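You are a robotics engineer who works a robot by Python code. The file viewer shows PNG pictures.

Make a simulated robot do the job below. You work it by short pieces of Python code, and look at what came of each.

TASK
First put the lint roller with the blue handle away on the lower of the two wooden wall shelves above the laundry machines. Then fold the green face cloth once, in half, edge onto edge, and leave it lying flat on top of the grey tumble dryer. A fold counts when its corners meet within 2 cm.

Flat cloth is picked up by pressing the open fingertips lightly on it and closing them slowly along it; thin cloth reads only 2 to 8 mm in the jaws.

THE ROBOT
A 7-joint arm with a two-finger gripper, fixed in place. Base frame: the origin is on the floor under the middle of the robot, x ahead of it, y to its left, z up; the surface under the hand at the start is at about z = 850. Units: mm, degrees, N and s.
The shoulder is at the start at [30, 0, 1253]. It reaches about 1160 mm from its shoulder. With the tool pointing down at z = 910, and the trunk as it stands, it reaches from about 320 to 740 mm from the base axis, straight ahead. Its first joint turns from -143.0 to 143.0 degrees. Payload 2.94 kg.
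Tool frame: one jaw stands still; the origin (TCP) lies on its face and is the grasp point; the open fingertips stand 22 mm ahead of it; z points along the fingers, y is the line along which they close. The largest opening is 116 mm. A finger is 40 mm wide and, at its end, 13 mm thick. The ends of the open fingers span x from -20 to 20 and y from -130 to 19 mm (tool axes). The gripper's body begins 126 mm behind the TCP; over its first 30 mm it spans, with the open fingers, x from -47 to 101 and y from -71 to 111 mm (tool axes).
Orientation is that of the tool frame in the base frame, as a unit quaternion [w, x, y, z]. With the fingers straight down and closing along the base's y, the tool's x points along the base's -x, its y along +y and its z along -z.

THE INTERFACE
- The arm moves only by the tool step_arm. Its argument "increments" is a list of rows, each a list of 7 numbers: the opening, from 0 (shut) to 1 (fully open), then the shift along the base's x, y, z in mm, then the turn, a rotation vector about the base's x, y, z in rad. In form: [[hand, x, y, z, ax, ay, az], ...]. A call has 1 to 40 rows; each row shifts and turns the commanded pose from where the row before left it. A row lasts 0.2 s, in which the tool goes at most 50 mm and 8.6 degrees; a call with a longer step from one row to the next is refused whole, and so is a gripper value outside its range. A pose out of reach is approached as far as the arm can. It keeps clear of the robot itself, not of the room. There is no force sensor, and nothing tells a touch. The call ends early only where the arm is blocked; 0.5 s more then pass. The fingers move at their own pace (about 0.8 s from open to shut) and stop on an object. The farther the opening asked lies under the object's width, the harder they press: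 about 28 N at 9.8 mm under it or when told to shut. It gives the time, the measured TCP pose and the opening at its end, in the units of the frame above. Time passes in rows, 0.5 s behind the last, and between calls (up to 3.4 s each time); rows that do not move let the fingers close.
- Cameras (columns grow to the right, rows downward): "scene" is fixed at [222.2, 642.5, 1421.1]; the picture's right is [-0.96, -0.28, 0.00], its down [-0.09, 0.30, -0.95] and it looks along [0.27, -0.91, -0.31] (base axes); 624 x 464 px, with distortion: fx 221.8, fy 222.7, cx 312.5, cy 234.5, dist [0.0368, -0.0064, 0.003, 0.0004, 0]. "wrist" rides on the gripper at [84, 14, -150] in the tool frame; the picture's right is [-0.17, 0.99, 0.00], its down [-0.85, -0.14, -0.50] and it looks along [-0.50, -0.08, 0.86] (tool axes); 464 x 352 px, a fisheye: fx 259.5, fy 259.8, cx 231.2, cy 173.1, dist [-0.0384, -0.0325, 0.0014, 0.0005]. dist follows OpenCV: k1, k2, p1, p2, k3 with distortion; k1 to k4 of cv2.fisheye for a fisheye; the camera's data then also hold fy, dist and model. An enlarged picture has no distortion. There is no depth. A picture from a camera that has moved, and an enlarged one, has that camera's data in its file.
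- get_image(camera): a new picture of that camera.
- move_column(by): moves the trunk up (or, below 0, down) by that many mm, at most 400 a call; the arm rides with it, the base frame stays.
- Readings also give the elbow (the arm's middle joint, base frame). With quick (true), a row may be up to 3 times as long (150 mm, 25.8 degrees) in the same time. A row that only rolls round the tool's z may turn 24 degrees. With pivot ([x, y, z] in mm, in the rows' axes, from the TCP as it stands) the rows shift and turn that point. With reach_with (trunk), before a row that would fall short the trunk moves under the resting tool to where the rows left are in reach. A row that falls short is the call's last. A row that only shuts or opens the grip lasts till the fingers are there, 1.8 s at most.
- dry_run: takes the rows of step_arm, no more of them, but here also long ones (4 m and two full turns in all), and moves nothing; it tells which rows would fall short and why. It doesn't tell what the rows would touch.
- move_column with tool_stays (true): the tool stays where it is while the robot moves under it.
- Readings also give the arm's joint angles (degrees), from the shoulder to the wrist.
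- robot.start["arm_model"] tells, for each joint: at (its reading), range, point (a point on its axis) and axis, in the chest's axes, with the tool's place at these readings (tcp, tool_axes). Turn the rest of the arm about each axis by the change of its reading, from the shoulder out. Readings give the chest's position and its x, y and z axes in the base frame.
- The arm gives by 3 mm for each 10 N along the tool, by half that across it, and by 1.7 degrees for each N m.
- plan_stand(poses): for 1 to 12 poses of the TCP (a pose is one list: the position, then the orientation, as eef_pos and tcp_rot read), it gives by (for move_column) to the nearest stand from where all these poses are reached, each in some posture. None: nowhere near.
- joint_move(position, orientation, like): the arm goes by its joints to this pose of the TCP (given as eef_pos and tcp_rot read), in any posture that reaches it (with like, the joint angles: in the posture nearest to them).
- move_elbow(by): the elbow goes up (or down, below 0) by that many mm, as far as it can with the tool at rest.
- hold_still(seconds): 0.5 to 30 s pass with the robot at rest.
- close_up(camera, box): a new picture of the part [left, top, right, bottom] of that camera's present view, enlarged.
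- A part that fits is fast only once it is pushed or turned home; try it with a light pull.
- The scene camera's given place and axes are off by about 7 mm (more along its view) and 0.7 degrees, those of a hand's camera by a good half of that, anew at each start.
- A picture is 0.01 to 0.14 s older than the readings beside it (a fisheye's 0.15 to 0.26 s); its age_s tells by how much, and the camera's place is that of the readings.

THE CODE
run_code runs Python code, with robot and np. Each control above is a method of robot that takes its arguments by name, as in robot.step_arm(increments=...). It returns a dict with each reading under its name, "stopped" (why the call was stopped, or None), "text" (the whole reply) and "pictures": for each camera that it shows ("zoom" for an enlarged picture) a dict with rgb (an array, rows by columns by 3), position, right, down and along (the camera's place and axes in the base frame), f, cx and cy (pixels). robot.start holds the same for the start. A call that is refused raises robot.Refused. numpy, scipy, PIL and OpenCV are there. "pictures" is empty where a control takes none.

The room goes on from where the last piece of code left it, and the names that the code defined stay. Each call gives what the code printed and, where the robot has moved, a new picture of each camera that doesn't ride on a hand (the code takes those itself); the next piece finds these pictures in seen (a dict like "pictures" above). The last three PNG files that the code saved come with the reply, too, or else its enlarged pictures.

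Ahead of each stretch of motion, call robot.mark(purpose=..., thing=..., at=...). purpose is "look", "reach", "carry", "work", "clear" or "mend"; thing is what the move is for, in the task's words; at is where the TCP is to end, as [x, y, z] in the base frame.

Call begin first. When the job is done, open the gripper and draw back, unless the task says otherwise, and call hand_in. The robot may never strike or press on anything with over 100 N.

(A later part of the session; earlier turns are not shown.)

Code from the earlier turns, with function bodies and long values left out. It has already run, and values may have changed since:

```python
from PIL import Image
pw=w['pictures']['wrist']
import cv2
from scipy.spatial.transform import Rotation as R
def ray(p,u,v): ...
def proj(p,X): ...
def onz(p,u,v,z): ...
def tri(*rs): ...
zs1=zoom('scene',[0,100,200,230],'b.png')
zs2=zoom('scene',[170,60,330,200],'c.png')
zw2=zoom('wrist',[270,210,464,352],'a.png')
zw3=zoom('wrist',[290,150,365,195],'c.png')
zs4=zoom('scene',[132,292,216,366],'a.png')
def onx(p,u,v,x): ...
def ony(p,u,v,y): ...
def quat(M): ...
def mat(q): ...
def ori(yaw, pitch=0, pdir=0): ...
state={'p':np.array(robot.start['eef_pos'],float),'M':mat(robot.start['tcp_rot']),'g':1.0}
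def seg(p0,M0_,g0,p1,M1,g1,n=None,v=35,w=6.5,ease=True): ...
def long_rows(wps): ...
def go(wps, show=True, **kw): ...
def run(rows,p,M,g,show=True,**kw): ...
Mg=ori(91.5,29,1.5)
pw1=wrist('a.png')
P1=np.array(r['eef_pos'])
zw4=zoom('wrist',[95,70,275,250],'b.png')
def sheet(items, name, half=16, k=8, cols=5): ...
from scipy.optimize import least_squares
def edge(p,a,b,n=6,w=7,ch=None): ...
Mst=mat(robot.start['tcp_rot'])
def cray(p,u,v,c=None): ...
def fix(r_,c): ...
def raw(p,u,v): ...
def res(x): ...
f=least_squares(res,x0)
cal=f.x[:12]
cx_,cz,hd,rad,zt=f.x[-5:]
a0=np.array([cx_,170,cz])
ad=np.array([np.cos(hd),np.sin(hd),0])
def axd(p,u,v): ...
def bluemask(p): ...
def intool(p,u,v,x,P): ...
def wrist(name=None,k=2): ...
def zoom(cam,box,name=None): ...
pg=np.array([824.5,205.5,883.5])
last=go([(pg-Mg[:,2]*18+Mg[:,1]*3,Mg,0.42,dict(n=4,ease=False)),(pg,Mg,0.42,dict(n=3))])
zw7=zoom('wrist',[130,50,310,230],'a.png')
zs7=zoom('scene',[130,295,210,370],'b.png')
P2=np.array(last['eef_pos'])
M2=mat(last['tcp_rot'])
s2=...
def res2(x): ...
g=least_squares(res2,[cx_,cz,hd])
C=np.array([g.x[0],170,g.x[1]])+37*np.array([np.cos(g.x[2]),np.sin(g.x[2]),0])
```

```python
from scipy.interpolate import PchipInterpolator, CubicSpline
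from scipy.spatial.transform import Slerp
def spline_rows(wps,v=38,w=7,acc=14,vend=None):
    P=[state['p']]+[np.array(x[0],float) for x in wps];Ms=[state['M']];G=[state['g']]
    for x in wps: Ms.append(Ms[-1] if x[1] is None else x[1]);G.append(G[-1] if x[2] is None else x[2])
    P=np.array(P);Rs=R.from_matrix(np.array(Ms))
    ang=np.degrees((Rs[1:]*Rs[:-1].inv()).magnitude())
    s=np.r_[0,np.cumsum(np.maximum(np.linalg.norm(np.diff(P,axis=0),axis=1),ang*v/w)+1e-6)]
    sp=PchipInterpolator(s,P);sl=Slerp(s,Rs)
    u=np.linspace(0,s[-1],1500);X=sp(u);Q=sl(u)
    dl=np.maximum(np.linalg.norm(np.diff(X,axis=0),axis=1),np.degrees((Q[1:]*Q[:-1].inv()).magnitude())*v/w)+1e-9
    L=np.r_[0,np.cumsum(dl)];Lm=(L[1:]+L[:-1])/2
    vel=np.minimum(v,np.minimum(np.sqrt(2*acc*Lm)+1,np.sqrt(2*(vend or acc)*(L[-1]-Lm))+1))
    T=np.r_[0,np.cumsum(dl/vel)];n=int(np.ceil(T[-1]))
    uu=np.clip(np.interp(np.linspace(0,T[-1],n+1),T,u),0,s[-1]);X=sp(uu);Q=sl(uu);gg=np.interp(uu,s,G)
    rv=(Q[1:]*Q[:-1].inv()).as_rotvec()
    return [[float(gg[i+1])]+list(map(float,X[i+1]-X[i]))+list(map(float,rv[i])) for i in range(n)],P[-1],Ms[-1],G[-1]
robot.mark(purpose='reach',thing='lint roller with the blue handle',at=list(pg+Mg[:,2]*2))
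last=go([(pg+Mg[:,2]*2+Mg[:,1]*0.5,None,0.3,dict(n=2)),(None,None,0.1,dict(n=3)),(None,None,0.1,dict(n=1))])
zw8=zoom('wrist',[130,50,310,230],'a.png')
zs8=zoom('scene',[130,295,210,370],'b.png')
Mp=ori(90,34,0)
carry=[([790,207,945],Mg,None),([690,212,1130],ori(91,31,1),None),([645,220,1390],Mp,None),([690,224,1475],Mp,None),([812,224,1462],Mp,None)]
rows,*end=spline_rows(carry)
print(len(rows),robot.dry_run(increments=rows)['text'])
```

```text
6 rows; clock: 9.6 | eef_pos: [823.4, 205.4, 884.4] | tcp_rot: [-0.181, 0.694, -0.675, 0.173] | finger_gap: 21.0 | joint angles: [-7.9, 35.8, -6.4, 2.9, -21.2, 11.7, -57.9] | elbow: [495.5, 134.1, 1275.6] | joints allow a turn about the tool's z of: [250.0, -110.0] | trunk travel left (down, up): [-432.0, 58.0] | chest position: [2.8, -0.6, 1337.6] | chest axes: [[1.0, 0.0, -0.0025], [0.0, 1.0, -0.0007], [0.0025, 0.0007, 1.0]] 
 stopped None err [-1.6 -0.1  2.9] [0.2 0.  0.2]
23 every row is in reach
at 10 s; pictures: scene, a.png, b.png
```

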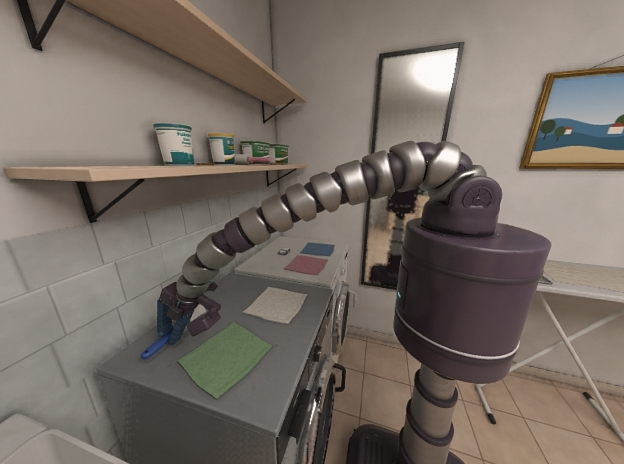

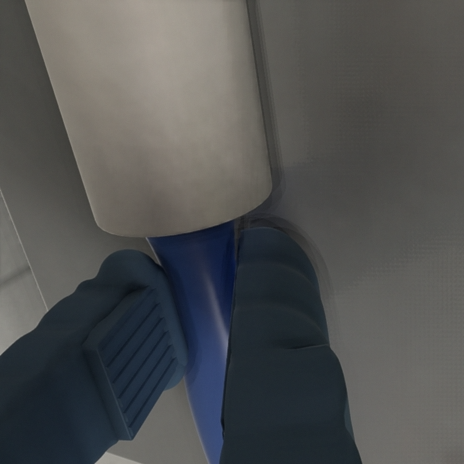

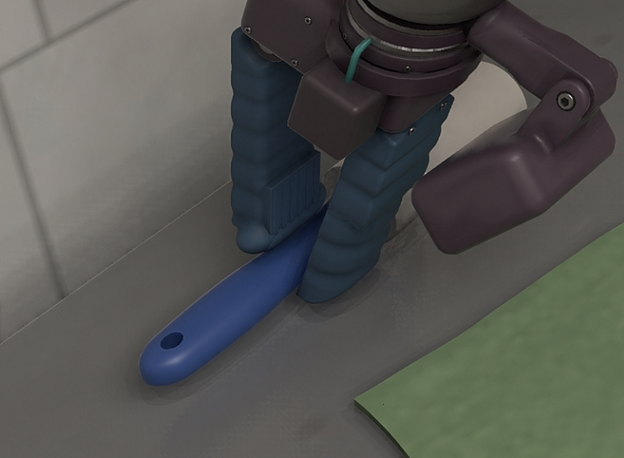

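```python
Pgrip=np.array(last['eef_pos']);Mgrip=mat(last['tcp_rot'])
robot.mark(purpose='carry',thing='lint roller with the blue handle',at=[816,224,1434])
rows,*end=spline_rows(carry,acc=9)
k=4
sh=np.sum(np.array(rows[:k])[:,1:4],0);Mk=state['M']
for r_ in rows[:k]: Mk=R.from_rotvec(r_[4:]).as_matrix()@Mk
last=run(rows[:k],state['p']+sh,Mk,0.1)
if 18.5<last['finger_gap']<25 and last['stopped'] is None:
    last=run(rows[k:],*end)
pw2=wrist('a.png')
zw9=zoom('wrist',[130,50,310,230],'c.png')
zs9=zoom('scene',[70,70,240,200],'b.png')
```

```text
4 rows; clock: 10.9 | eef_pos: [783.9, 209.2, 959.5] | tcp_rot: [-0.181, 0.693, -0.676, 0.175] | finger_gap: 11.4 | joint angles: [-12.3, 28.1, -5.1, 12.4, -26.9, 6.8, -45.6] | elbow: [487.5, 150.5, 1389.4] | joints allow a turn about the tool's z of: [260.0, -130.0] | trunk travel left (down, up): [-432.0, 58.0] | chest position: [2.7, -0.5, 1337.6] | chest axes: [[1.0, -0.0002, -0.0025], [0.0002, 1.0, -0.0008], [0.0025, 0.0008, 1.0]] 
 stopped None err [0.5 1.9 2.7] [ 0.1 -0.  -0. ]
at 12 s; pictures: scene, a.png, c.png, b.png
```

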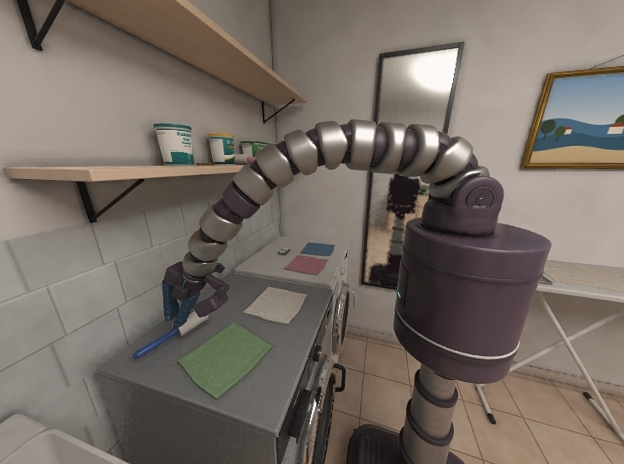

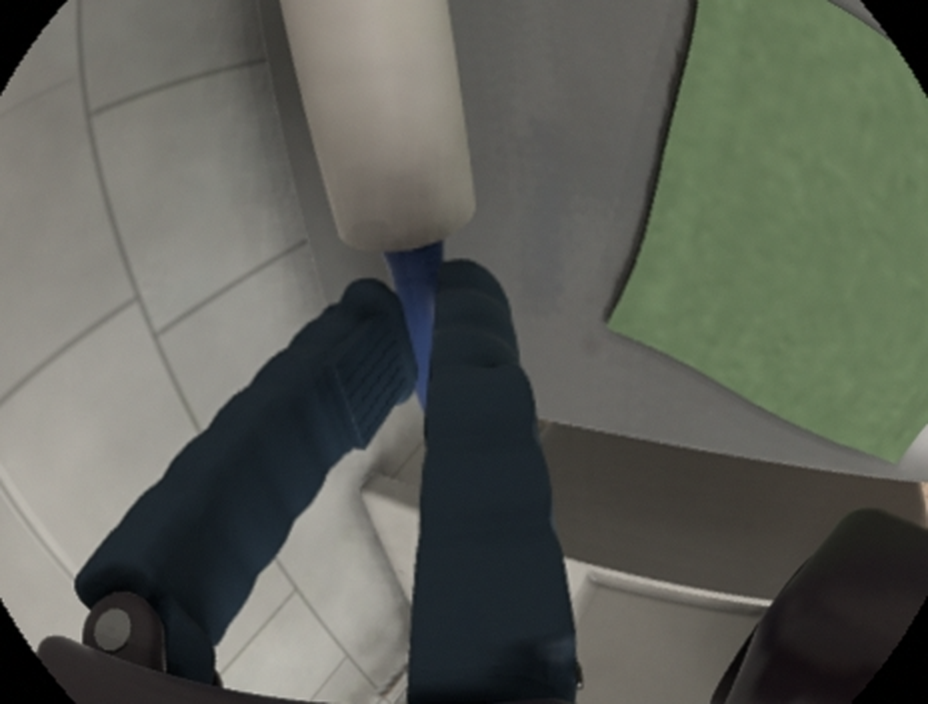

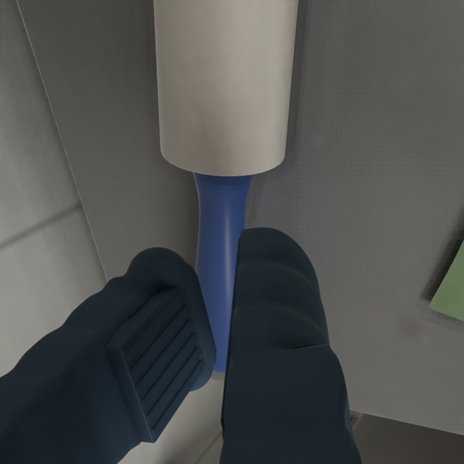

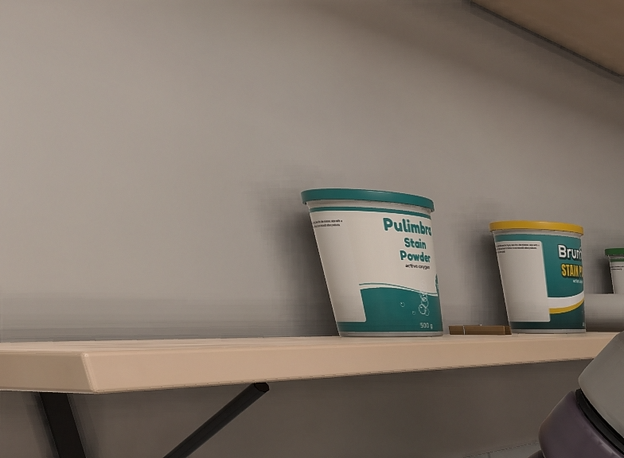

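```python
P3=np.array(last['eef_pos']);M3=mat(last['tcp_rot'])
pw3=wrist('a.png')
zs10=zoom('scene',[125,280,225,370],'b.png')
zw10=zoom('wrist',[150,120,270,240],'c.png')
```

```text
at 12 s; pictures: a.png, b.png, c.png
```

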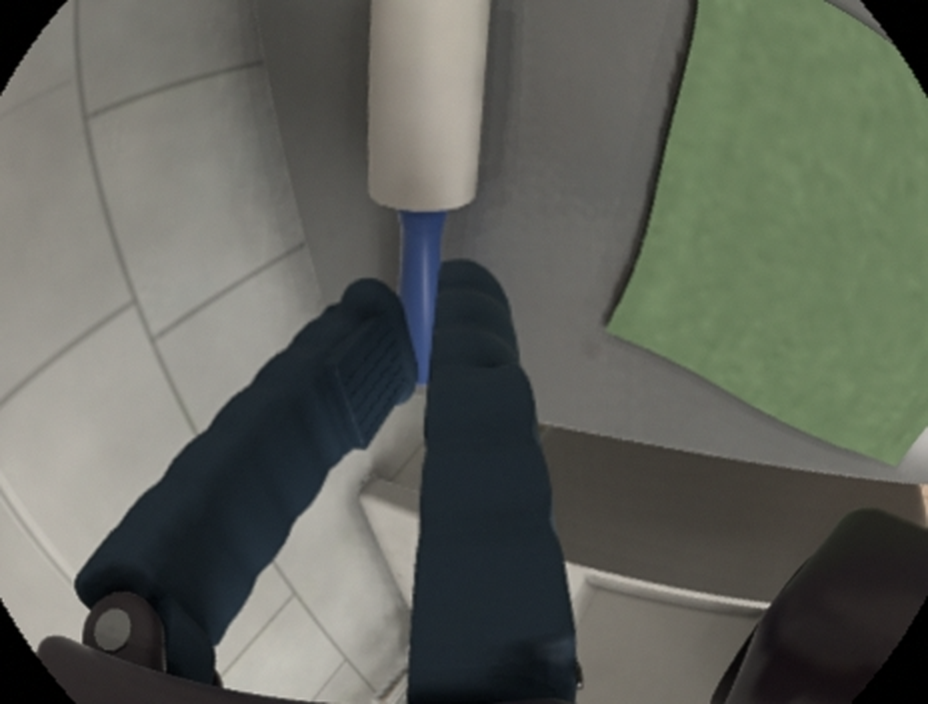

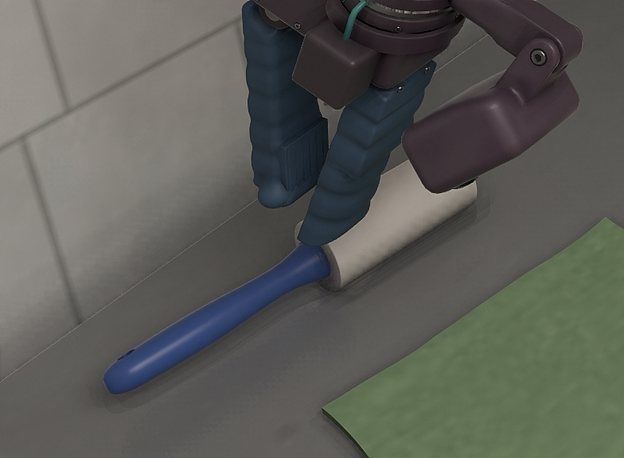

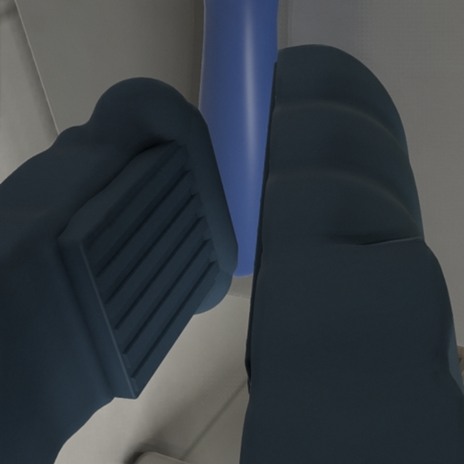

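```python
def cproj(p,X,c=None):
    c=cal if c is None else c
    X=np.atleast_2d(np.array(X,float));M=p.get('M');o=np.array(p['position'],float)
    if M is None: o2=o+c[0:3];Rc=R.from_rotvec(np.radians(c[3:6]))
    else: o2=o+M@c[6:9];Rc=R.from_rotvec(M@np.radians(c[9:12]))
    return proj(p,Rc.inv().apply(X-o2)+o)
Pst=np.array(robot.start['eef_pos'])
def toolray(p,u,v,P,M):
    o,d=cray(p,u,v);return M.T@(o-P),M.T@d
def cut(r_,i,val): o,d=r_;return o+d*(val-o[i])/d[i]
print('fixed tip start',cut(toolray(zs2,573,199,Pst,Mst),1,6),cut(toolray(zs2,554,190,Pst,Mst),1,10),cut(toolray(zs2,595,190,Pst,Mst),1,3))
print('moving tip start',cut(toolray(zs2,606,197,Pst,Mst),1,-123),cut(toolray(zs2,622,186,Pst,Mst),1,-123))
for x in (9,11,13):
    print(x,'nub w',cut(toolray(zw10,140,122,P3,M3),0,x),cut(toolray(zw10,198,280,P3,M3),0,-x),'nub s',cut(toolray(zs10,275,193,P3,M3),0,-x),'fix s',cut(toolray(zs10,300,241,P3,M3),0,-x-4),cut(toolray(zs10,318,246,P3,M3),0,-x-2))
print(zw10['f'],zs10['f'])
zw11=zoom('wrist',[150,0,280,130],'a.png')
im=Image.fromarray(zs2['rgb']).crop((500,0,624,220)).resize((124*4,880),Image.LANCZOS);im.save('b.png')
zs11=zoom('scene',[158,298,198,328],'c.png')
```

```text
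fixed tip start [ 0.9  6.  20. ] [-16.9  10.   12. ] [21.4  3.  12.9]
moving tip start [   8.4 -123.     0. ] [  25.7 -123.    -9.9]
9 nub w [  9.  -28.1  20.3] [ -9.  -17.4 -10.9] nub s [ -9.  -28.6   8.6] fix s [-13.   -1.   25.4] [-11.    9.7  22.7]
11 nub w [ 11.  -26.8  15.7] [-11.  -18.2  -7.9] nub s [-11.  -27.3   5.5] fix s [-15.    0.2  22.2] [-13.   10.8  19.6]
13 nub w [ 13.  -25.5  11. ] [-13.  -18.9  -4.8] nub s [-13.  -26.    2.4] fix s [-17.    1.4  19. ] [-15.   11.9  16.4]
945.0 1153.6
at 12 s; pictures: a.png, b.png, c.png
```

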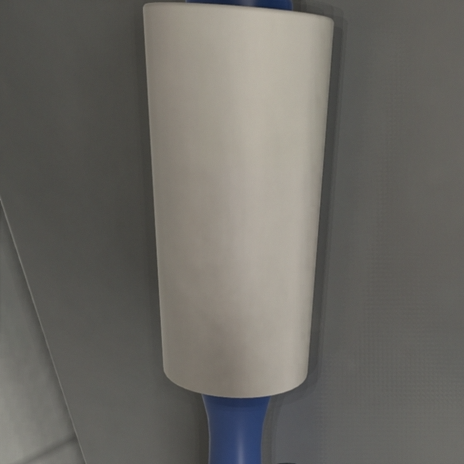

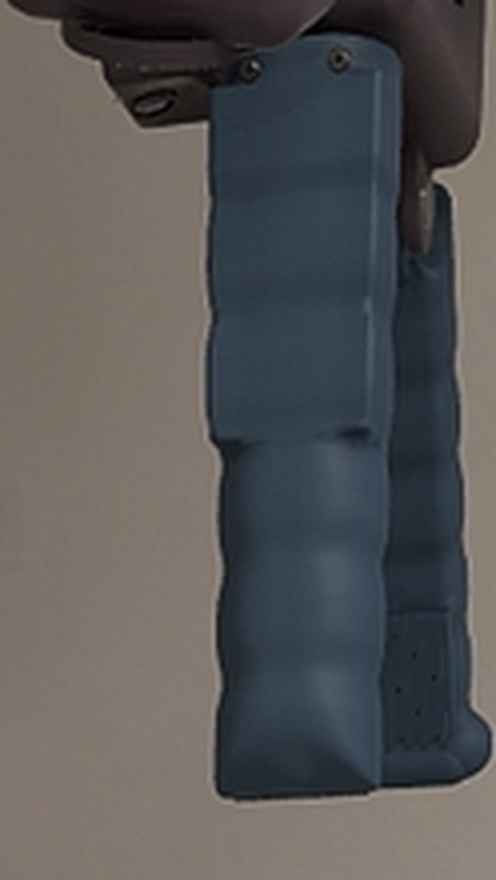

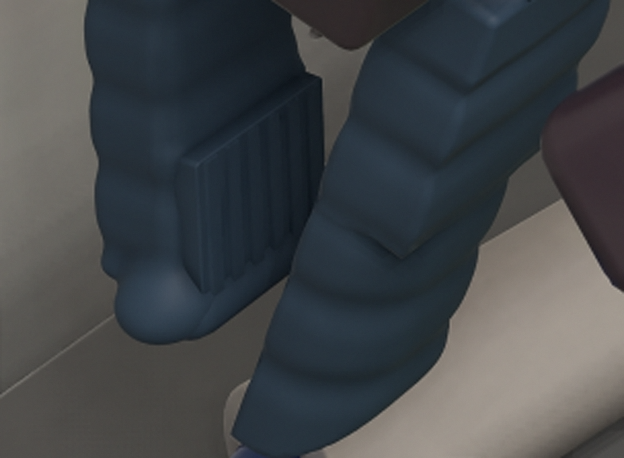

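```python
s3=[]
for p_,a,b in [(zw11,(145,40),(161,340)),(zw11,(332,50),(311,340)),(zs10,(355,279),(465,205))]:
    e=edge(p_,a,b);print(np.round(e,1).tolist());s3+=[raw(p_,*q) for q in e]
def fitroll(sil_,x0):
    def res2(x):
        a0_=np.array([x[0],170,x[1]]);ad_=np.array([np.cos(x[2]),np.sin(x[2]),0]);out=[]
        for r_ in sil_:
            o,d=fix(r_,cal);n=np.cross(ad_,d);n/=np.linalg.norm(n);out.append(abs((a0_-o)@n)-rad)
        return out
    return least_squares(res2,x0)
g=fitroll(s3[:12],[835,880,1.35]);print(g.x,np.degrees(g.x[2]),g.cost)
g=fitroll(s3,[835,880,1.35]);print(g.x,np.degrees(g.x[2]),g.cost)
a0=np.array([g.x[0],170,g.x[1]]);ad=np.array([np.cos(g.x[2]),np.sin(g.x[2]),0])
for p_ in (zs10,zw9):
    m=bluemask(p_).astype(np.uint8);cs=max(cv2.findContours(m,cv2.RETR_EXTERNAL,cv2.CHAIN_APPROX_NONE)[0],key=len)[:,0]
    v=np.array([axd(p_,*c) for c in cs[::2]])
    print([(y,float(v[abs(v[:,0]-y)<4,1].min()),float(v[abs(v[:,0]-y)<4,1].max())) for y in range(170,320,10) if (abs(v[:,0]-y)<4).any()])
print('roll end',axd(zw11,164,372),axd(zw11,307,376),axd(zw11,142,10),axd(zw11,334,22))
```

```text
[[144.5, 40.0], [147.5, 100.0], [150.7, 160.0], [154.6, 220.0], [157.6, 280.0], [161.5, 340.0]]
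[[331.5, 50.0], [326.8, 107.9], [322.6, 165.9], [318.2, 223.9], [313.5, 281.9], [309.5, 339.9]]
[[354.2, 277.8], [376.4, 263.4], [398.6, 248.8], [420.9, 234.4], [443.4, 220.4], [465.7, 206.0]]
[836.5 879.1   1.3] 76.63855606553011 0.02729618569238008
[832.8 885.5   1.3] 76.46228157629767 5.315847335971655
[(180, -10.9, 5.8), (190, -13.7, 11.9), (200, -11.5, 9.8), (210, -9.1, 8.3), (220, -9.2, 8.2), (230, -9.9, 8.7), (240, -10.5, 9.6), (250, -10.8, 10.0), (260, -10.9, 10.2), (270, -10.6, 10.2), (280, -10.5, 9.9), (290, -9.9, 10.1), (300, -8.9, 9.0)]
[(190, -14.6, -11.3), (200, -14.3, 7.7), (210, -12.7, 6.5), (220, -12.7, 7.0), (230, -9.9, 7.5), (240, -9.4, 8.0), (250, -9.1, 7.6), (260, -8.4, 5.7), (270, -8.1, 3.8), (280, -7.5, 1.8), (290, -6.7, -0.4), (300, -6.4, 1.1)]
roll end (np.float64(181.4), 24.1) (np.float64(180.8), -25.4) (np.float64(86.4), 24.8) (np.float64(85.7), -25.1)
at 12 s; pictures: none, as the robot has not moved
```

```python
g=fitroll(s3[:12],[835,880,1.35]);a0=np.array([g.x[0],170,g.x[1]]);ad=np.array([np.cos(g.x[2]),np.sin(g.x[2]),0])
for p_ in (zs10,zw9):
    m=bluemask(p_).astype(np.uint8);cs=max(cv2.findContours(m,cv2.RETR_EXTERNAL,cv2.CHAIN_APPROX_NONE)[0],key=len)[:,0]
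    v=np.array([axd(p_,*c) for c in cs[::2]])
    print([(y,float(v[abs(v[:,0]-y)<4,1].min()),float(v[abs(v[:,0]-y)<4,1].max())) for y in range(170,320,10) if (abs(v[:,0]-y)<4).any()])
H=a0+ad*44;print(H)
for t in (22,25,28,31,34):
    M=ori(76.6,t,-13.4);p=H+M[:,1]*12-M[:,2]*2
    print(t,p,robot.dry_run(increments=long_rows([(p-M[:,2]*50,M),(p,M)]))['text'].replace('\n',' | '),robot.plan_stand(poses=[list(p)+quat(M)])['text'],robot.plan_stand(poses=[list(p)+quat(M),[815,224,1430]+quat(ori(90,34))])['text'])
```

```text
[(180, -11.0, 10.9), (190, -10.0, 15.0), (200, -7.6, 12.4), (210, -6.1, 11.2), (220, -6.4, 11.6), (230, -7.1, 12.1), (240, -7.6, 12.8), (250, -7.9, 13.2), (260, -7.9, 13.5), (270, -7.5, 13.4), (280, -7.2, 13.1), (290, -6.8, 13.4), (300, -5.0, 11.6)]
[(200, -14.7, 8.4), (210, -12.9, 7.2), (220, -12.6, 7.3), (230, -10.4, 7.8), (240, -9.4, 8.8), (250, -9.1, 8.9), (260, -8.4, 7.0), (270, -7.7, 5.6), (280, -7.3, 3.5), (290, -6.6, 1.4), (300, -6.2, 0.3), (310, -5.8, 1.9)]
[846.6 212.8 879.1]
22 [835.1 215.6 876.4] would fall short: row 1, 2 (row 1: joint 2 at its end (1 is at the shoulder); short by 5.0 mm and 2.0 degrees; the last pose is in reach with the trunk moved by -200.0 mm; with reach_with the robot looks for a place from which the rows are in reach) by: -200.0 by: None
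25 [835.2 215.5 875.8] would fall short: row 2 (row 2: joint 2 at its end (1 is at the shoulder); short by 46.0 mm and 0.0 degrees; the last pose is in reach with the trunk moved by -100.0 mm; with reach_with the robot looks for a place from which the rows are in reach) by: -100.0 by: None
28 [835.4 215.5 875.2] would fall short: row 2 (row 2: joint 2 at its end (1 is at the shoulder); short by 32.0 mm and 0.0 degrees; the last pose is in reach with the trunk moved by -100.0 mm; with reach_with the robot looks for a place from which the rows are in reach) by: -100.0 by: None
31 [835.6 215.4 874.6] would fall short: row 2 (row 2: joint 2 at its end (1 is at the shoulder); short by 22.0 mm and 0.0 degrees; the last pose is in reach with the trunk moved by -50.0 mm; with reach_with the robot looks for a place from which the rows are in reach) by: -100.0 by: None
34 [835.9 215.4 874. ] would fall short: row 2 (row 2: joint 2 at its end (1 is at the shoulder); short by 14.0 mm and 0.0 degrees; the last pose is in reach with the trunk moved by -50.0 mm; with reach_with the robot looks for a place from which the rows are in reach) by: -100.0 by: None
at 12 s; pictures: scene
```

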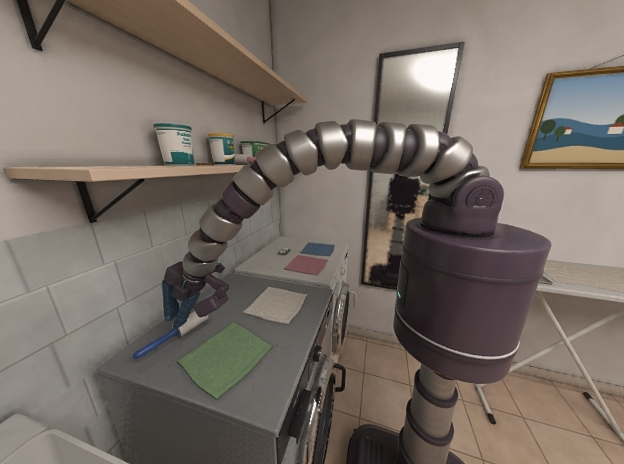

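```python
Mg=ori(76.6,27,-13.4);pg=H+Mg[:,1]*12-Mg[:,2]*2
robot.mark(purpose='mend',thing='lint roller with the blue handle',at=list(pg))
last=robot.move_column(by=-110,tool_stays=True);print(last['text'].replace('\n',' | '))
state['p']=np.array(last['eef_pos']);state['M']=mat(last['tcp_rot'])
pre=pg-Mg[:,2]*52+Mg[:,1]*4
d=robot.dry_run(increments=long_rows([(pre,Mg),(pg+Mg[:,2]*2,Mg)]))['text'];print(d)
if d.startswith('every'):
    last=go([(pre,Mg,0.42,dict(n=5))])
zw12=zoom('wrist',[130,0,310,230],'a.png')
zs12=zoom('scene',[125,290,215,370],'b.png')
```

```text
clock: 13.7 | eef_pos: [783.9, 208.8, 959.5] | tcp_rot: [-0.18, 0.693, -0.676, 0.175] | finger_gap: 11.4 | joint angles: [-14.1, 23.4, -3.9, 14.4, -17.1, 8.5, -55.4] | elbow: [474.5, 151.7, 1373.3] | trunk travel left (down, up): [-322.0, 168.0] | chest position: [3.6, 1.0, 1229.2] | chest axes: [[1.0, 0.0001, -0.0024], [-0.0001, 1.0, -0.0008], [0.0024, 0.0008, 1.0]]
every row is in reach
5 rows; clock: 15.2 | eef_pos: [808.1, 222.5, 920.8] | tcp_rot: [0.143, -0.603, 0.763, -0.184] | finger_gap: 48.4 | joint angles: [-16.8, 28.6, -3.9, 7.2, -22.3, 15.3, -39.1] | elbow: [489.5, 182.2, 1305.1] | joints allow a turn about the tool's z of: [230.0, -130.0] | trunk travel left (down, up): [-322.0, 168.0] | chest position: [3.7, 1.5, 1229.3] | chest axes: [[1.0, 0.0, -0.0025], [0.0, 1.0, -0.0012], [0.0025, 0.0012, 1.0]] 
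 stopped None err [-0.8  0.7  0.9] [-0.2  0.1 -0. ]
at 15 s; pictures: scene, a.png, b.png
```

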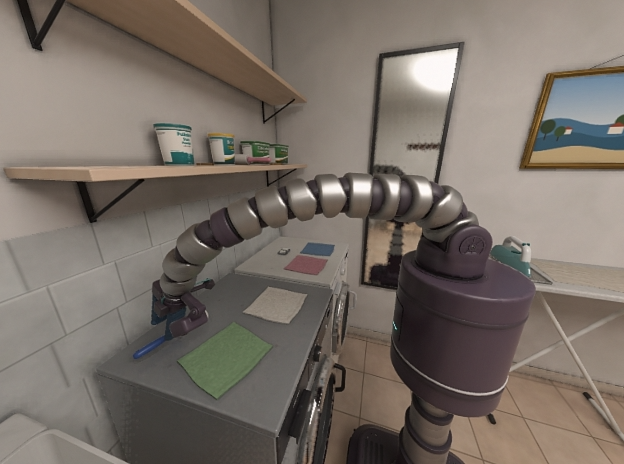

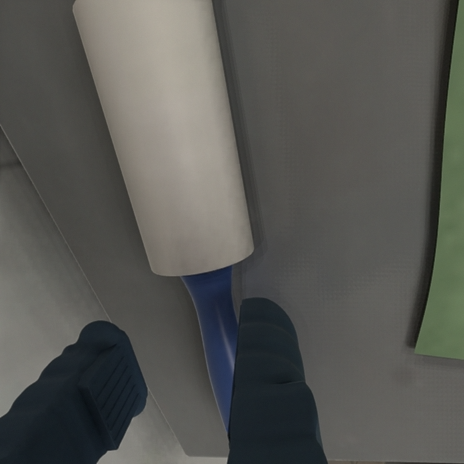

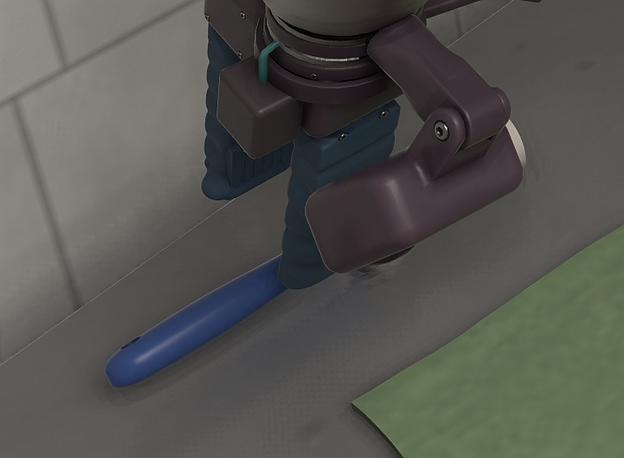

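```python
P4=np.array(last['eef_pos']);M4=mat(last['tcp_rot'])
s4=[]
for a,b in [((79,30),(145,250)),((215,20),(251,230))]:
    e=edge(zw12,a,b);s4+=[raw(zw12,*q) for q in e]
g=fitroll(s4,[835,880,1.35]);print(g.x,np.degrees(g.x[2]),g.cost)
a0=np.array([g.x[0],170,g.x[1]]);ad=np.array([np.cos(g.x[2]),np.sin(g.x[2]),0])
print('roll end',axd(zw12,151,266),axd(zw12,254,252))
m=bluemask(zs12).astype(np.uint8);cs=max(cv2.findContours(m,cv2.RETR_EXTERNAL,cv2.CHAIN_APPROX_NONE)[0],key=len)[:,0]
v=np.array([axd(zs12,*c) for c in cs[::2]])
print([(y,float(v[abs(v[:,0]-y)<4,1].min()),float(v[abs(v[:,0]-y)<4,1].max())) for y in range(170,320,10) if (abs(v[:,0]-y)<4).any()])
H2=a0+ad*45;print(H2,M4.T@(H2-P4))
```

```text
[837.1 880.3   1.3] 76.37213458103227 0.009481744968407254
roll end (np.float64(180.1), 25.1) (np.float64(184.0), -25.4)
[(220, -7.9, 9.4), (230, -8.7, 10.2), (240, -9.2, 10.8), (250, -9.6, 11.3), (260, -9.5, 11.4), (270, -9.4, 11.6), (280, -9.1, 11.4), (290, -8.4, 11.5), (300, -7.1, 9.7)]
[847.7 213.7 880.3] [ -0.8 -17.8  54.4]
at 15 s; pictures: none, as the robot has not moved
```

```python
pg=H2+Mg[:,1]*13.5-Mg[:,2]*1.5+np.array([0.5,-0.5,0]);print(pg)
robot.mark(purpose='mend',thing='lint roller with the blue handle',at=list(pg))
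last=go([(pg-Mg[:,2]*12+Mg[:,1]*2,Mg,None,dict(n=3)),(pg,Mg,None,dict(n=2))])
P5=np.array(last['eef_pos']);M5=mat(last['tcp_rot'])
zw13=zoom('wrist',[130,20,310,240],'a.png')
zs13=zoom('scene',[125,290,215,370],'b.png')
print(M5.T@(H2-P5))
```

```text
[835.8 216.2 875.5]
5 rows; clock: 16.7 | eef_pos: [835.1, 217.1, 875.7] | tcp_rot: [0.144, -0.604, 0.763, -0.183] | finger_gap: 48.4 | joint angles: [-14.9, 33.7, -4.2, 0.6, -20.9, 18.6, -45.1] | elbow: [501.4, 170.8, 1229.1] | joints allow a turn about the tool's z of: [230.0, -120.0] | trunk travel left (down, up): [-322.0, 168.0] | chest position: [3.8, 1.3, 1229.3] | chest axes: [[1.0, 0.0, -0.0026], [0.0, 1.0, -0.001], [0.0026, 0.001, 1.0]] 
 stopped None err [-0.7  0.9  0.2] [-0.1  0.1  0.1]
[  0.4 -13.7   1.8]
at 17 s; pictures: scene, a.png, b.png
```

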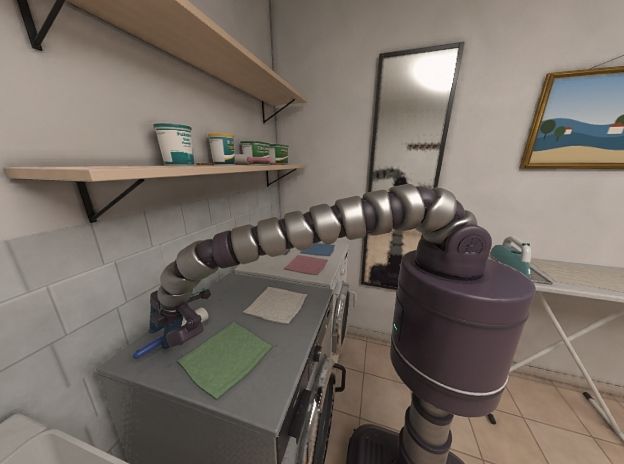

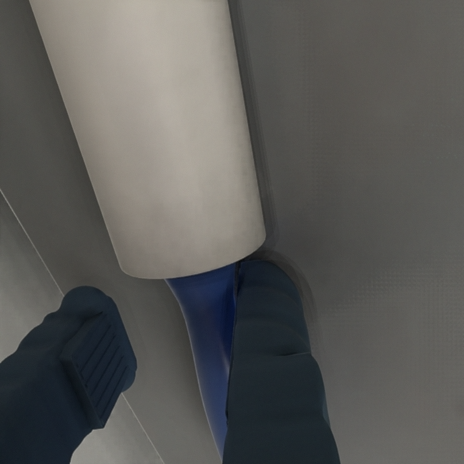

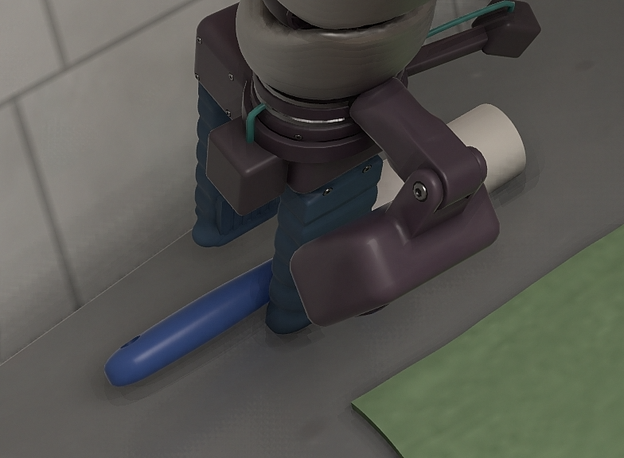

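```python
last=go([(None,None,0.22,dict(n=2)),(None,None,0.06,dict(n=2)),(None,None,0.06,dict(n=1))])
Pgrip=np.array(last['eef_pos']);Mgrip=mat(last['tcp_rot'])
zw14=zoom('wrist',[130,20,310,240],'a.png')
robot.mark(purpose='carry',thing='lint roller with the blue handle',at=[816,224,1428])
if 15<last['finger_gap']<29:
    last=go([(pg+np.array([-3,0,16]),None,None,dict(n=2))])
zw15=zoom('wrist',[130,20,310,240],'c.png')
zs15=zoom('scene',[125,290,215,370],'b.png')
```

```text
5 rows; clock: 18.6 | eef_pos: [836.3, 217.2, 875.4] | tcp_rot: [0.144, -0.603, 0.763, -0.183] | finger_gap: 22.0 | joint angles: [-14.9, 33.9, -4.3, 0.4, -21.1, 18.8, -45.1] | elbow: [499.2, 171.6, 1226.9] | joints allow a turn about the tool's z of: [230.0, -120.0] | trunk travel left (down, up): [-322.0, 168.0] | chest position: [3.8, 1.2, 1229.3] | chest axes: [[1.0, 0.0, -0.0026], [0.0, 1.0, -0.001], [0.0026, 0.001, 1.0]] 
 stopped None err [ 0.5  1.  -0.1] [-0.   0.1  0. ]
2 rows; clock: 19.4 | eef_pos: [832.4, 217.5, 892.3] | tcp_rot: [0.144, -0.603, 0.763, -0.183] | finger_gap: 22.0 | joint angles: [-14.7, 32.4, -4.5, 2.0, -20.9, 18.1, -44.0] | elbow: [502.5, 170.2, 1249.0] | joints allow a turn about the tool's z of: [230.0, -130.0] | trunk travel left (down, up): [-322.0, 168.0] | chest position: [3.9, 1.2, 1229.3] | chest axes: [[1.0, 0.0, -0.0026], [0.0, 1.0, -0.001], [0.0026, 0.001, 1.0]] 
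 stopped None err [-0.4  1.3  0.8] [-0.   0.1  0. ]
at 19 s; pictures: scene, a.png, c.png, b.png
```

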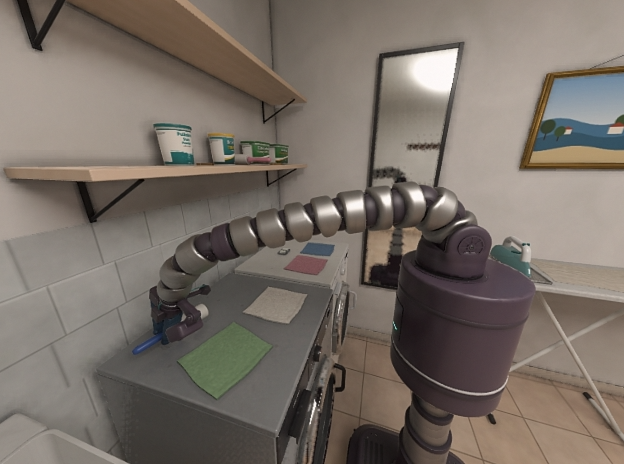

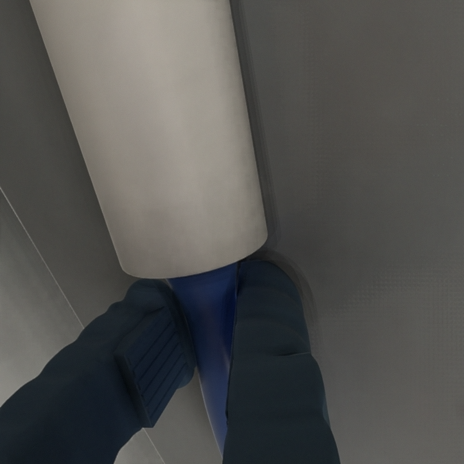

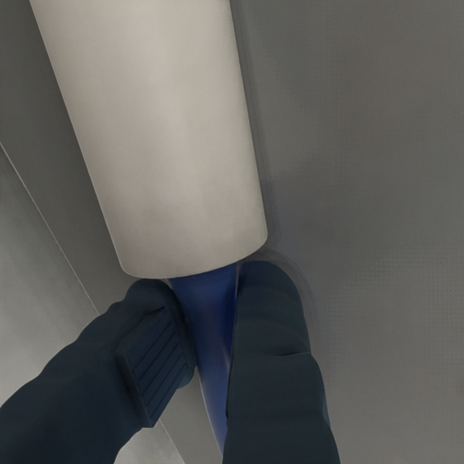

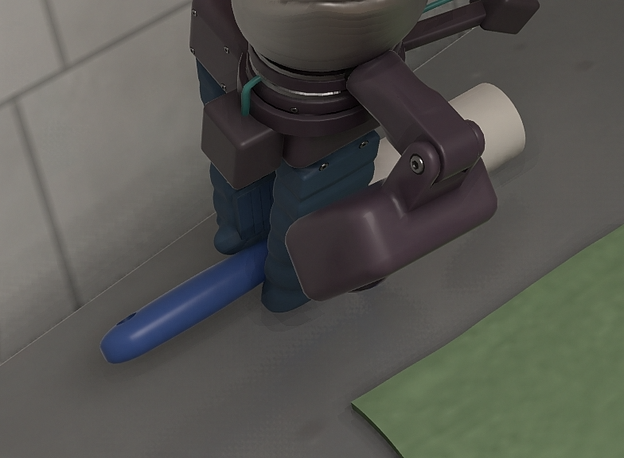

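```python
robot.mark(purpose='carry',thing='lint roller with the blue handle',at=[816,224,1428])
last=robot.move_column(by=110);print(last['text'].replace('\n',' | '))
state['p']=np.array(last['eef_pos']);state['M']=mat(last['tcp_rot'])
Mp=ori(90,34,0)
carry=[([700,218,1130],ori(83,30,-7),None),([645,222,1385],Mp,None),([690,226,1472],Mp,None),([810,228,1458],Mp,None)]
rows,*end=spline_rows(carry,acc=8,v=36)
d=robot.dry_run(increments=rows)['text'];print(len(rows),d)
if d.startswith('every') and 20<last['finger_gap']<24:
    last=run(rows,*end)
pw5=wrist('a.png')
zw16=zoom('wrist',[130,20,310,240],'c.png')
zs16=zoom('scene',[70,70,240,200],'b.png')
```

```text
clock: 21.2 | eef_pos: [833.4, 217.3, 1001.3] | tcp_rot: [0.145, -0.603, 0.763, -0.183] | finger_gap: 22.0 | joint angles: [-15.3, 32.2, -4.0, 2.4, -20.8, 17.8, -44.1] | elbow: [500.4, 174.2, 1359.0] | trunk travel left (down, up): [-432.0, 58.0] | chest position: [3.4, 0.8, 1335.5] | chest axes: [[1.0, 0.0, -0.0027], [0.0, 1.0, -0.0011], [0.0027, 0.0011, 1.0]]
23 every row is in reach
23 rows; clock: 27.0 | eef_pos: [809.8, 228.5, 1460.5] | tcp_rot: [0.205, -0.676, 0.677, -0.207] | finger_gap: 22.0 | joint angles: [-31.9, 22.5, 6.1, -3.7, -15.4, 31.3, -76.3] | elbow: [434.5, 174.0, 1626.1] | joints allow a turn about the tool's z of: [250.0, -100.0] | trunk travel left (down, up): [-432.0, 58.0] | chest position: [2.5, 1.9, 1336.1] | chest axes: [[1.0, -0.0001, -0.0023], [0.0001, 1.0, -0.0011], [0.0023, 0.0011, 1.0]] 
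 stopped None err [-0.2  0.5  2.5] [-0.1  0.1 -0.1]
at 27 s; pictures: scene, a.png, c.png, b.png
```

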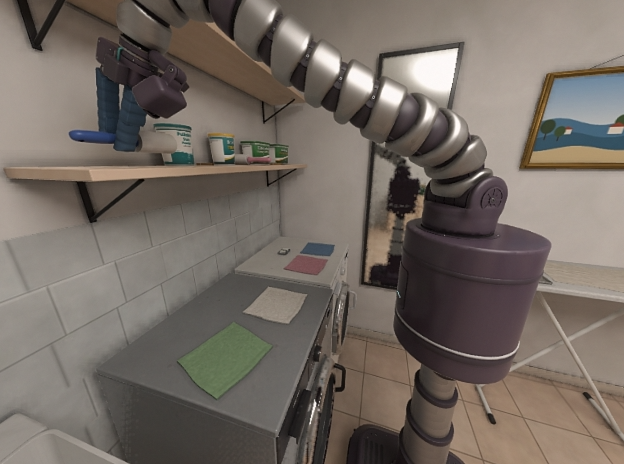

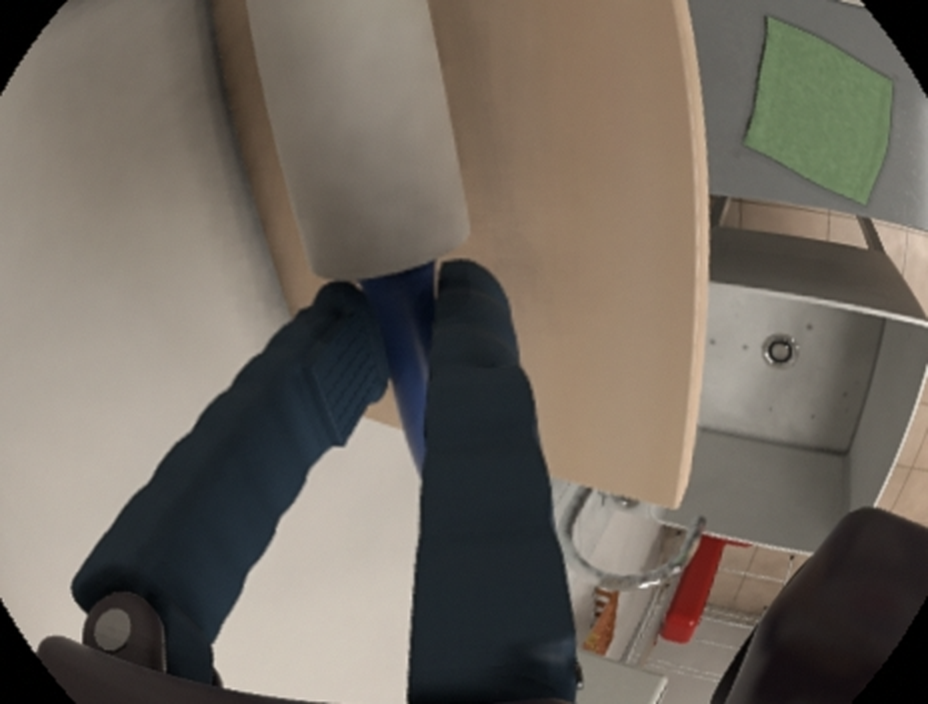

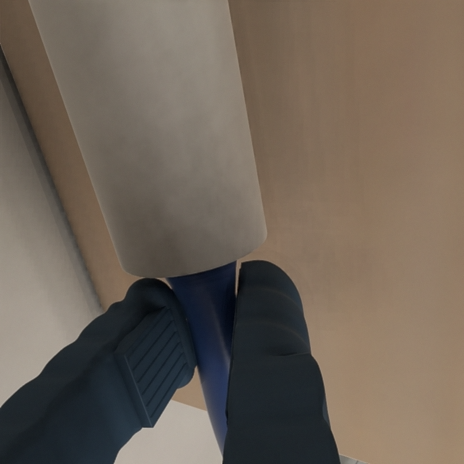

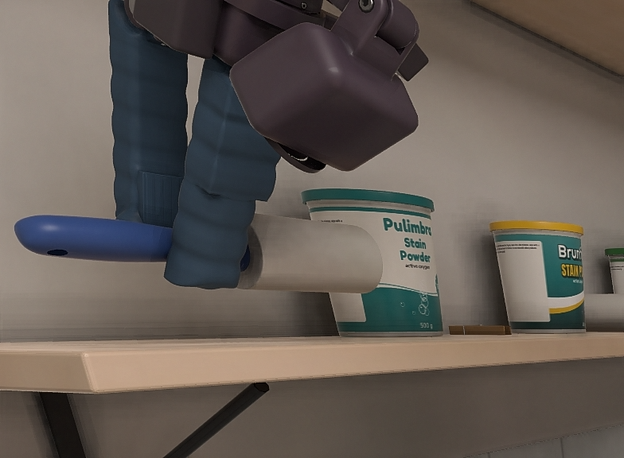

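```python
P6=np.array(last['eef_pos']);M6=mat(last['tcp_rot'])
zs17=zoom('scene',[100,128,180,184],'a.png')
tipline=[P6+M6@np.array([x,y,z_]) for x,y,z_ in [(-19,0,22),(19,0,22),(-17,8,20.5),(17,8,20.5)]]
print(np.array(tipline),cproj(zs17,tipline))
Cl=Mgrip.T@(a0+ad*11-Pgrip);Cf=Mgrip.T@(a0-ad*88-Pgrip)
for c in (Cl,Cf):
    X=P6+M6@c;print(X,cproj(zs17,[X-[0,0,25.6],[X[0],X[1],1403.5]]))
print(cproj(zs17,[[736.6,y,1403.5] for y in (300,250,200,150)]))
print('corner',tri(cray(zs1,273,246),cray(pw5,675/2,506/2),cray(zw2,243,39)))
im=Image.fromarray(zs17['rgb']).resize((1248,916),Image.LANCZOS);im.save('a.png')
```

```text
[[ 822.1  247.4 1442.2]
 [ 822.   209.4 1442.3]
 [ 814.6  245.4 1439. ]
 [ 814.5  211.4 1439.1]] [[ 85.3 189.1]
 [221.4 193.2]
 [114.6 200.8]
 [235.3 203.9]]
[ 820.8  193.8 1466.9] [[276.4 198.2]
 [305.5 323.5]]
[ 820.2   94.8 1467. ] [[549.7 206.4]
 [570.1 315. ]]
[[140.9 339.1]
 [331.9 332. ]
 [491.4 326. ]
 [626.6 321. ]]
corner (array([ 737.9,  345.8, 1402.7]), [2.0, 1.7, 1.7])
at 27 s; pictures: a.png
```

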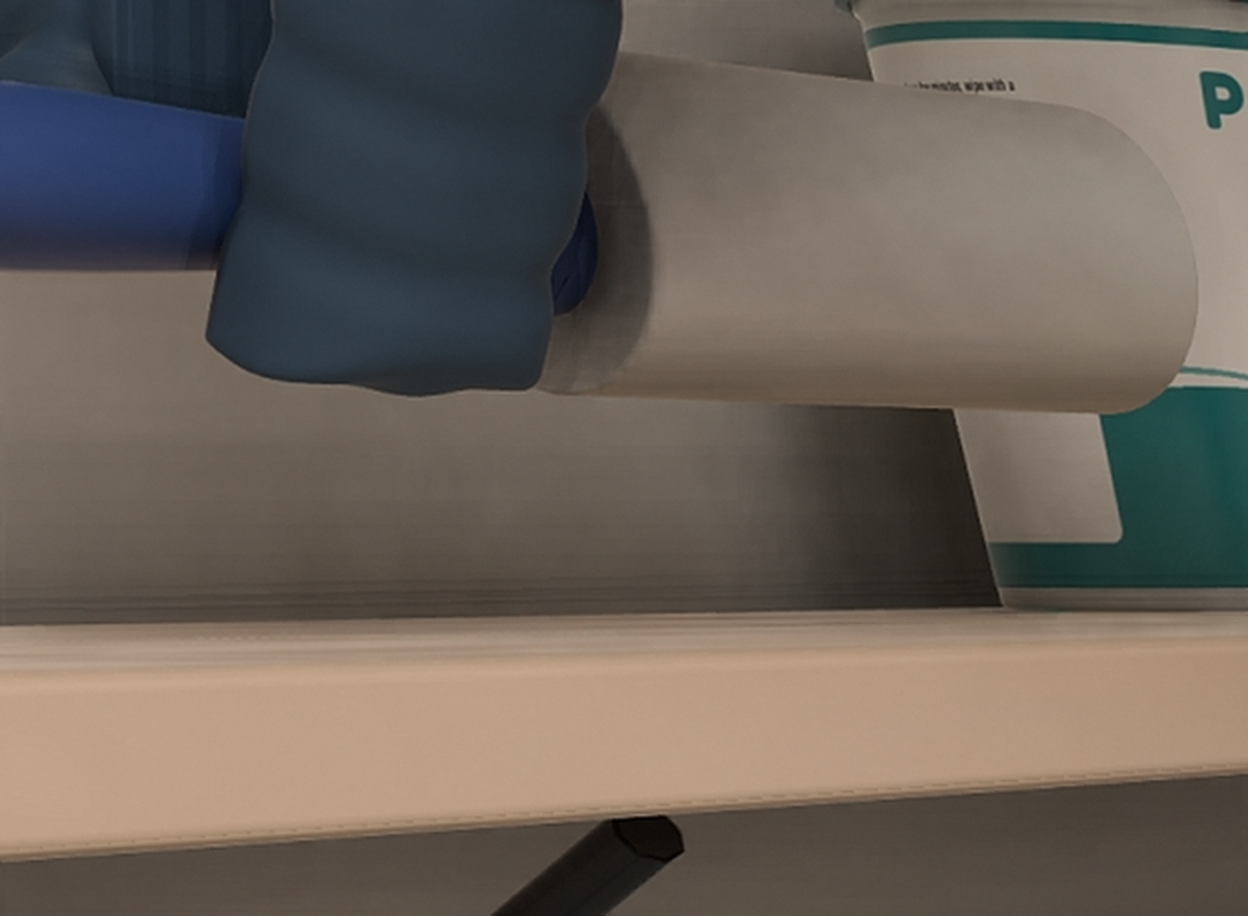

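```python
Mp2=R.from_euler('x',1.0,degrees=True).as_matrix()@Mp
pp=np.array([816,228,1422.5])
print(robot.dry_run(increments=long_rows([(pp,Mp2)]))['text'])
robot.mark(purpose='carry',thing='lint roller with the blue handle',at=list(pp))
last=go([(pp+[0,0,8],Mp2,None,dict(n=3)),(pp,Mp2,None,dict(n=2))])
zs18=zoom('scene',[100,135,180,191])
Image.fromarray(zs18['rgb']).resize((1248,916),Image.LANCZOS).save('a.png')
zw18=zoom('wrist',[130,20,310,240],'c.png')
```

```text
every row is in reach
5 rows; clock: 28.4 | eef_pos: [814.5, 228.2, 1424.9] | tcp_rot: [0.21, -0.676, 0.677, -0.203] | finger_gap: 22.0 | joint angles: [-35.4, 20.1, 8.8, 1.7, -18.0, 26.1, -74.2] | elbow: [422.3, 164.3, 1637.2] | joints allow a turn about the tool's z of: [250.0, -100.0] | trunk travel left (down, up): [-432.0, 58.0] | chest position: [2.3, 1.8, 1336.2] | chest axes: [[1.0, 0.0001, -0.0021], [-0.0001, 1.0, -0.001], [0.0021, 0.001, 1.0]] 
 stopped None err [-1.5  0.2  2.4] [-0.4  0.   0.1]
at 28 s; pictures: scene, a.png, c.png
```

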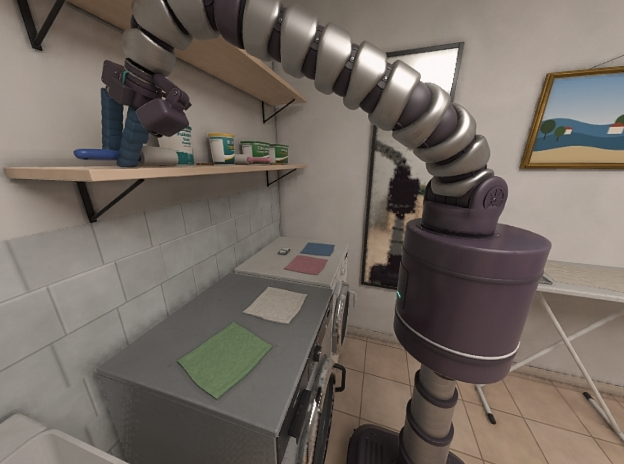

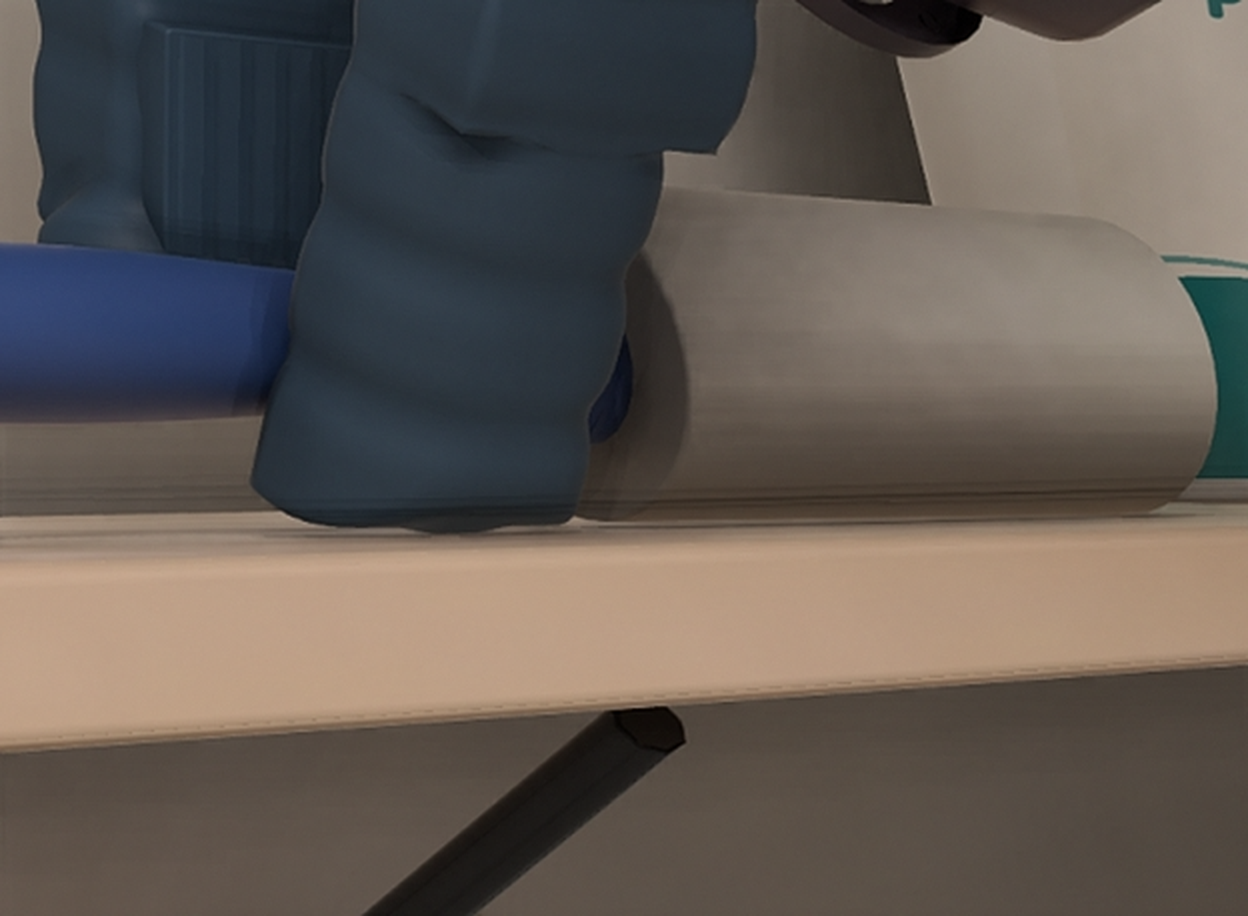

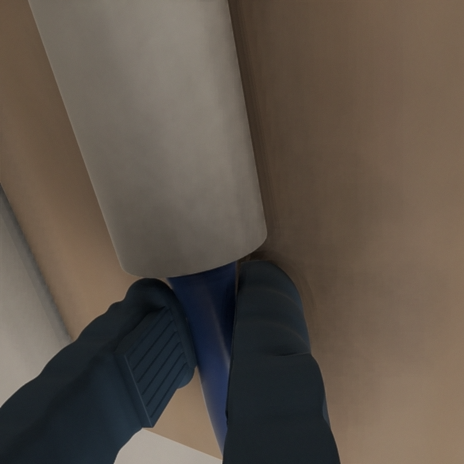

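```python
robot.mark(purpose='clear',thing='lint roller with the blue handle',at=[770,228,1475])
last=go([(pp+[0,0,-1],None,0.17,dict(n=2)),(None,None,0.28,dict(n=3,ease=False)),(pp+[-3,0,0.5],None,0.5,dict(n=2)),(pp+[-42,0,46],None,0.52,dict(n=4))])
zs19=zoom('scene',[60,110,230,200],'a.png')
pw6=wrist('b.png')
```

```text
11 rows; clock: 32.4 | eef_pos: [771.8, 227.8, 1470.1] | tcp_rot: [0.21, -0.676, 0.678, -0.201] | finger_gap: 59.9 | joint angles: [-35.2, 16.3, 7.6, 5.2, -21.2, 25.5, -70.1] | elbow: [386.4, 156.7, 1692.2] | joints allow a turn about the tool's z of: [250.0, -100.0] | trunk travel left (down, up): [-432.0, 58.0] | chest position: [2.2, 1.9, 1336.1] | chest axes: [[1.0, 0.0, -0.0021], [0.0, 1.0, -0.001], [0.0021, 0.001, 1.0]] 
 stopped None err [-2.2 -0.2  1.6] [-0.3  0.2  0.1]
at 32 s; pictures: scene, a.png, b.png
```

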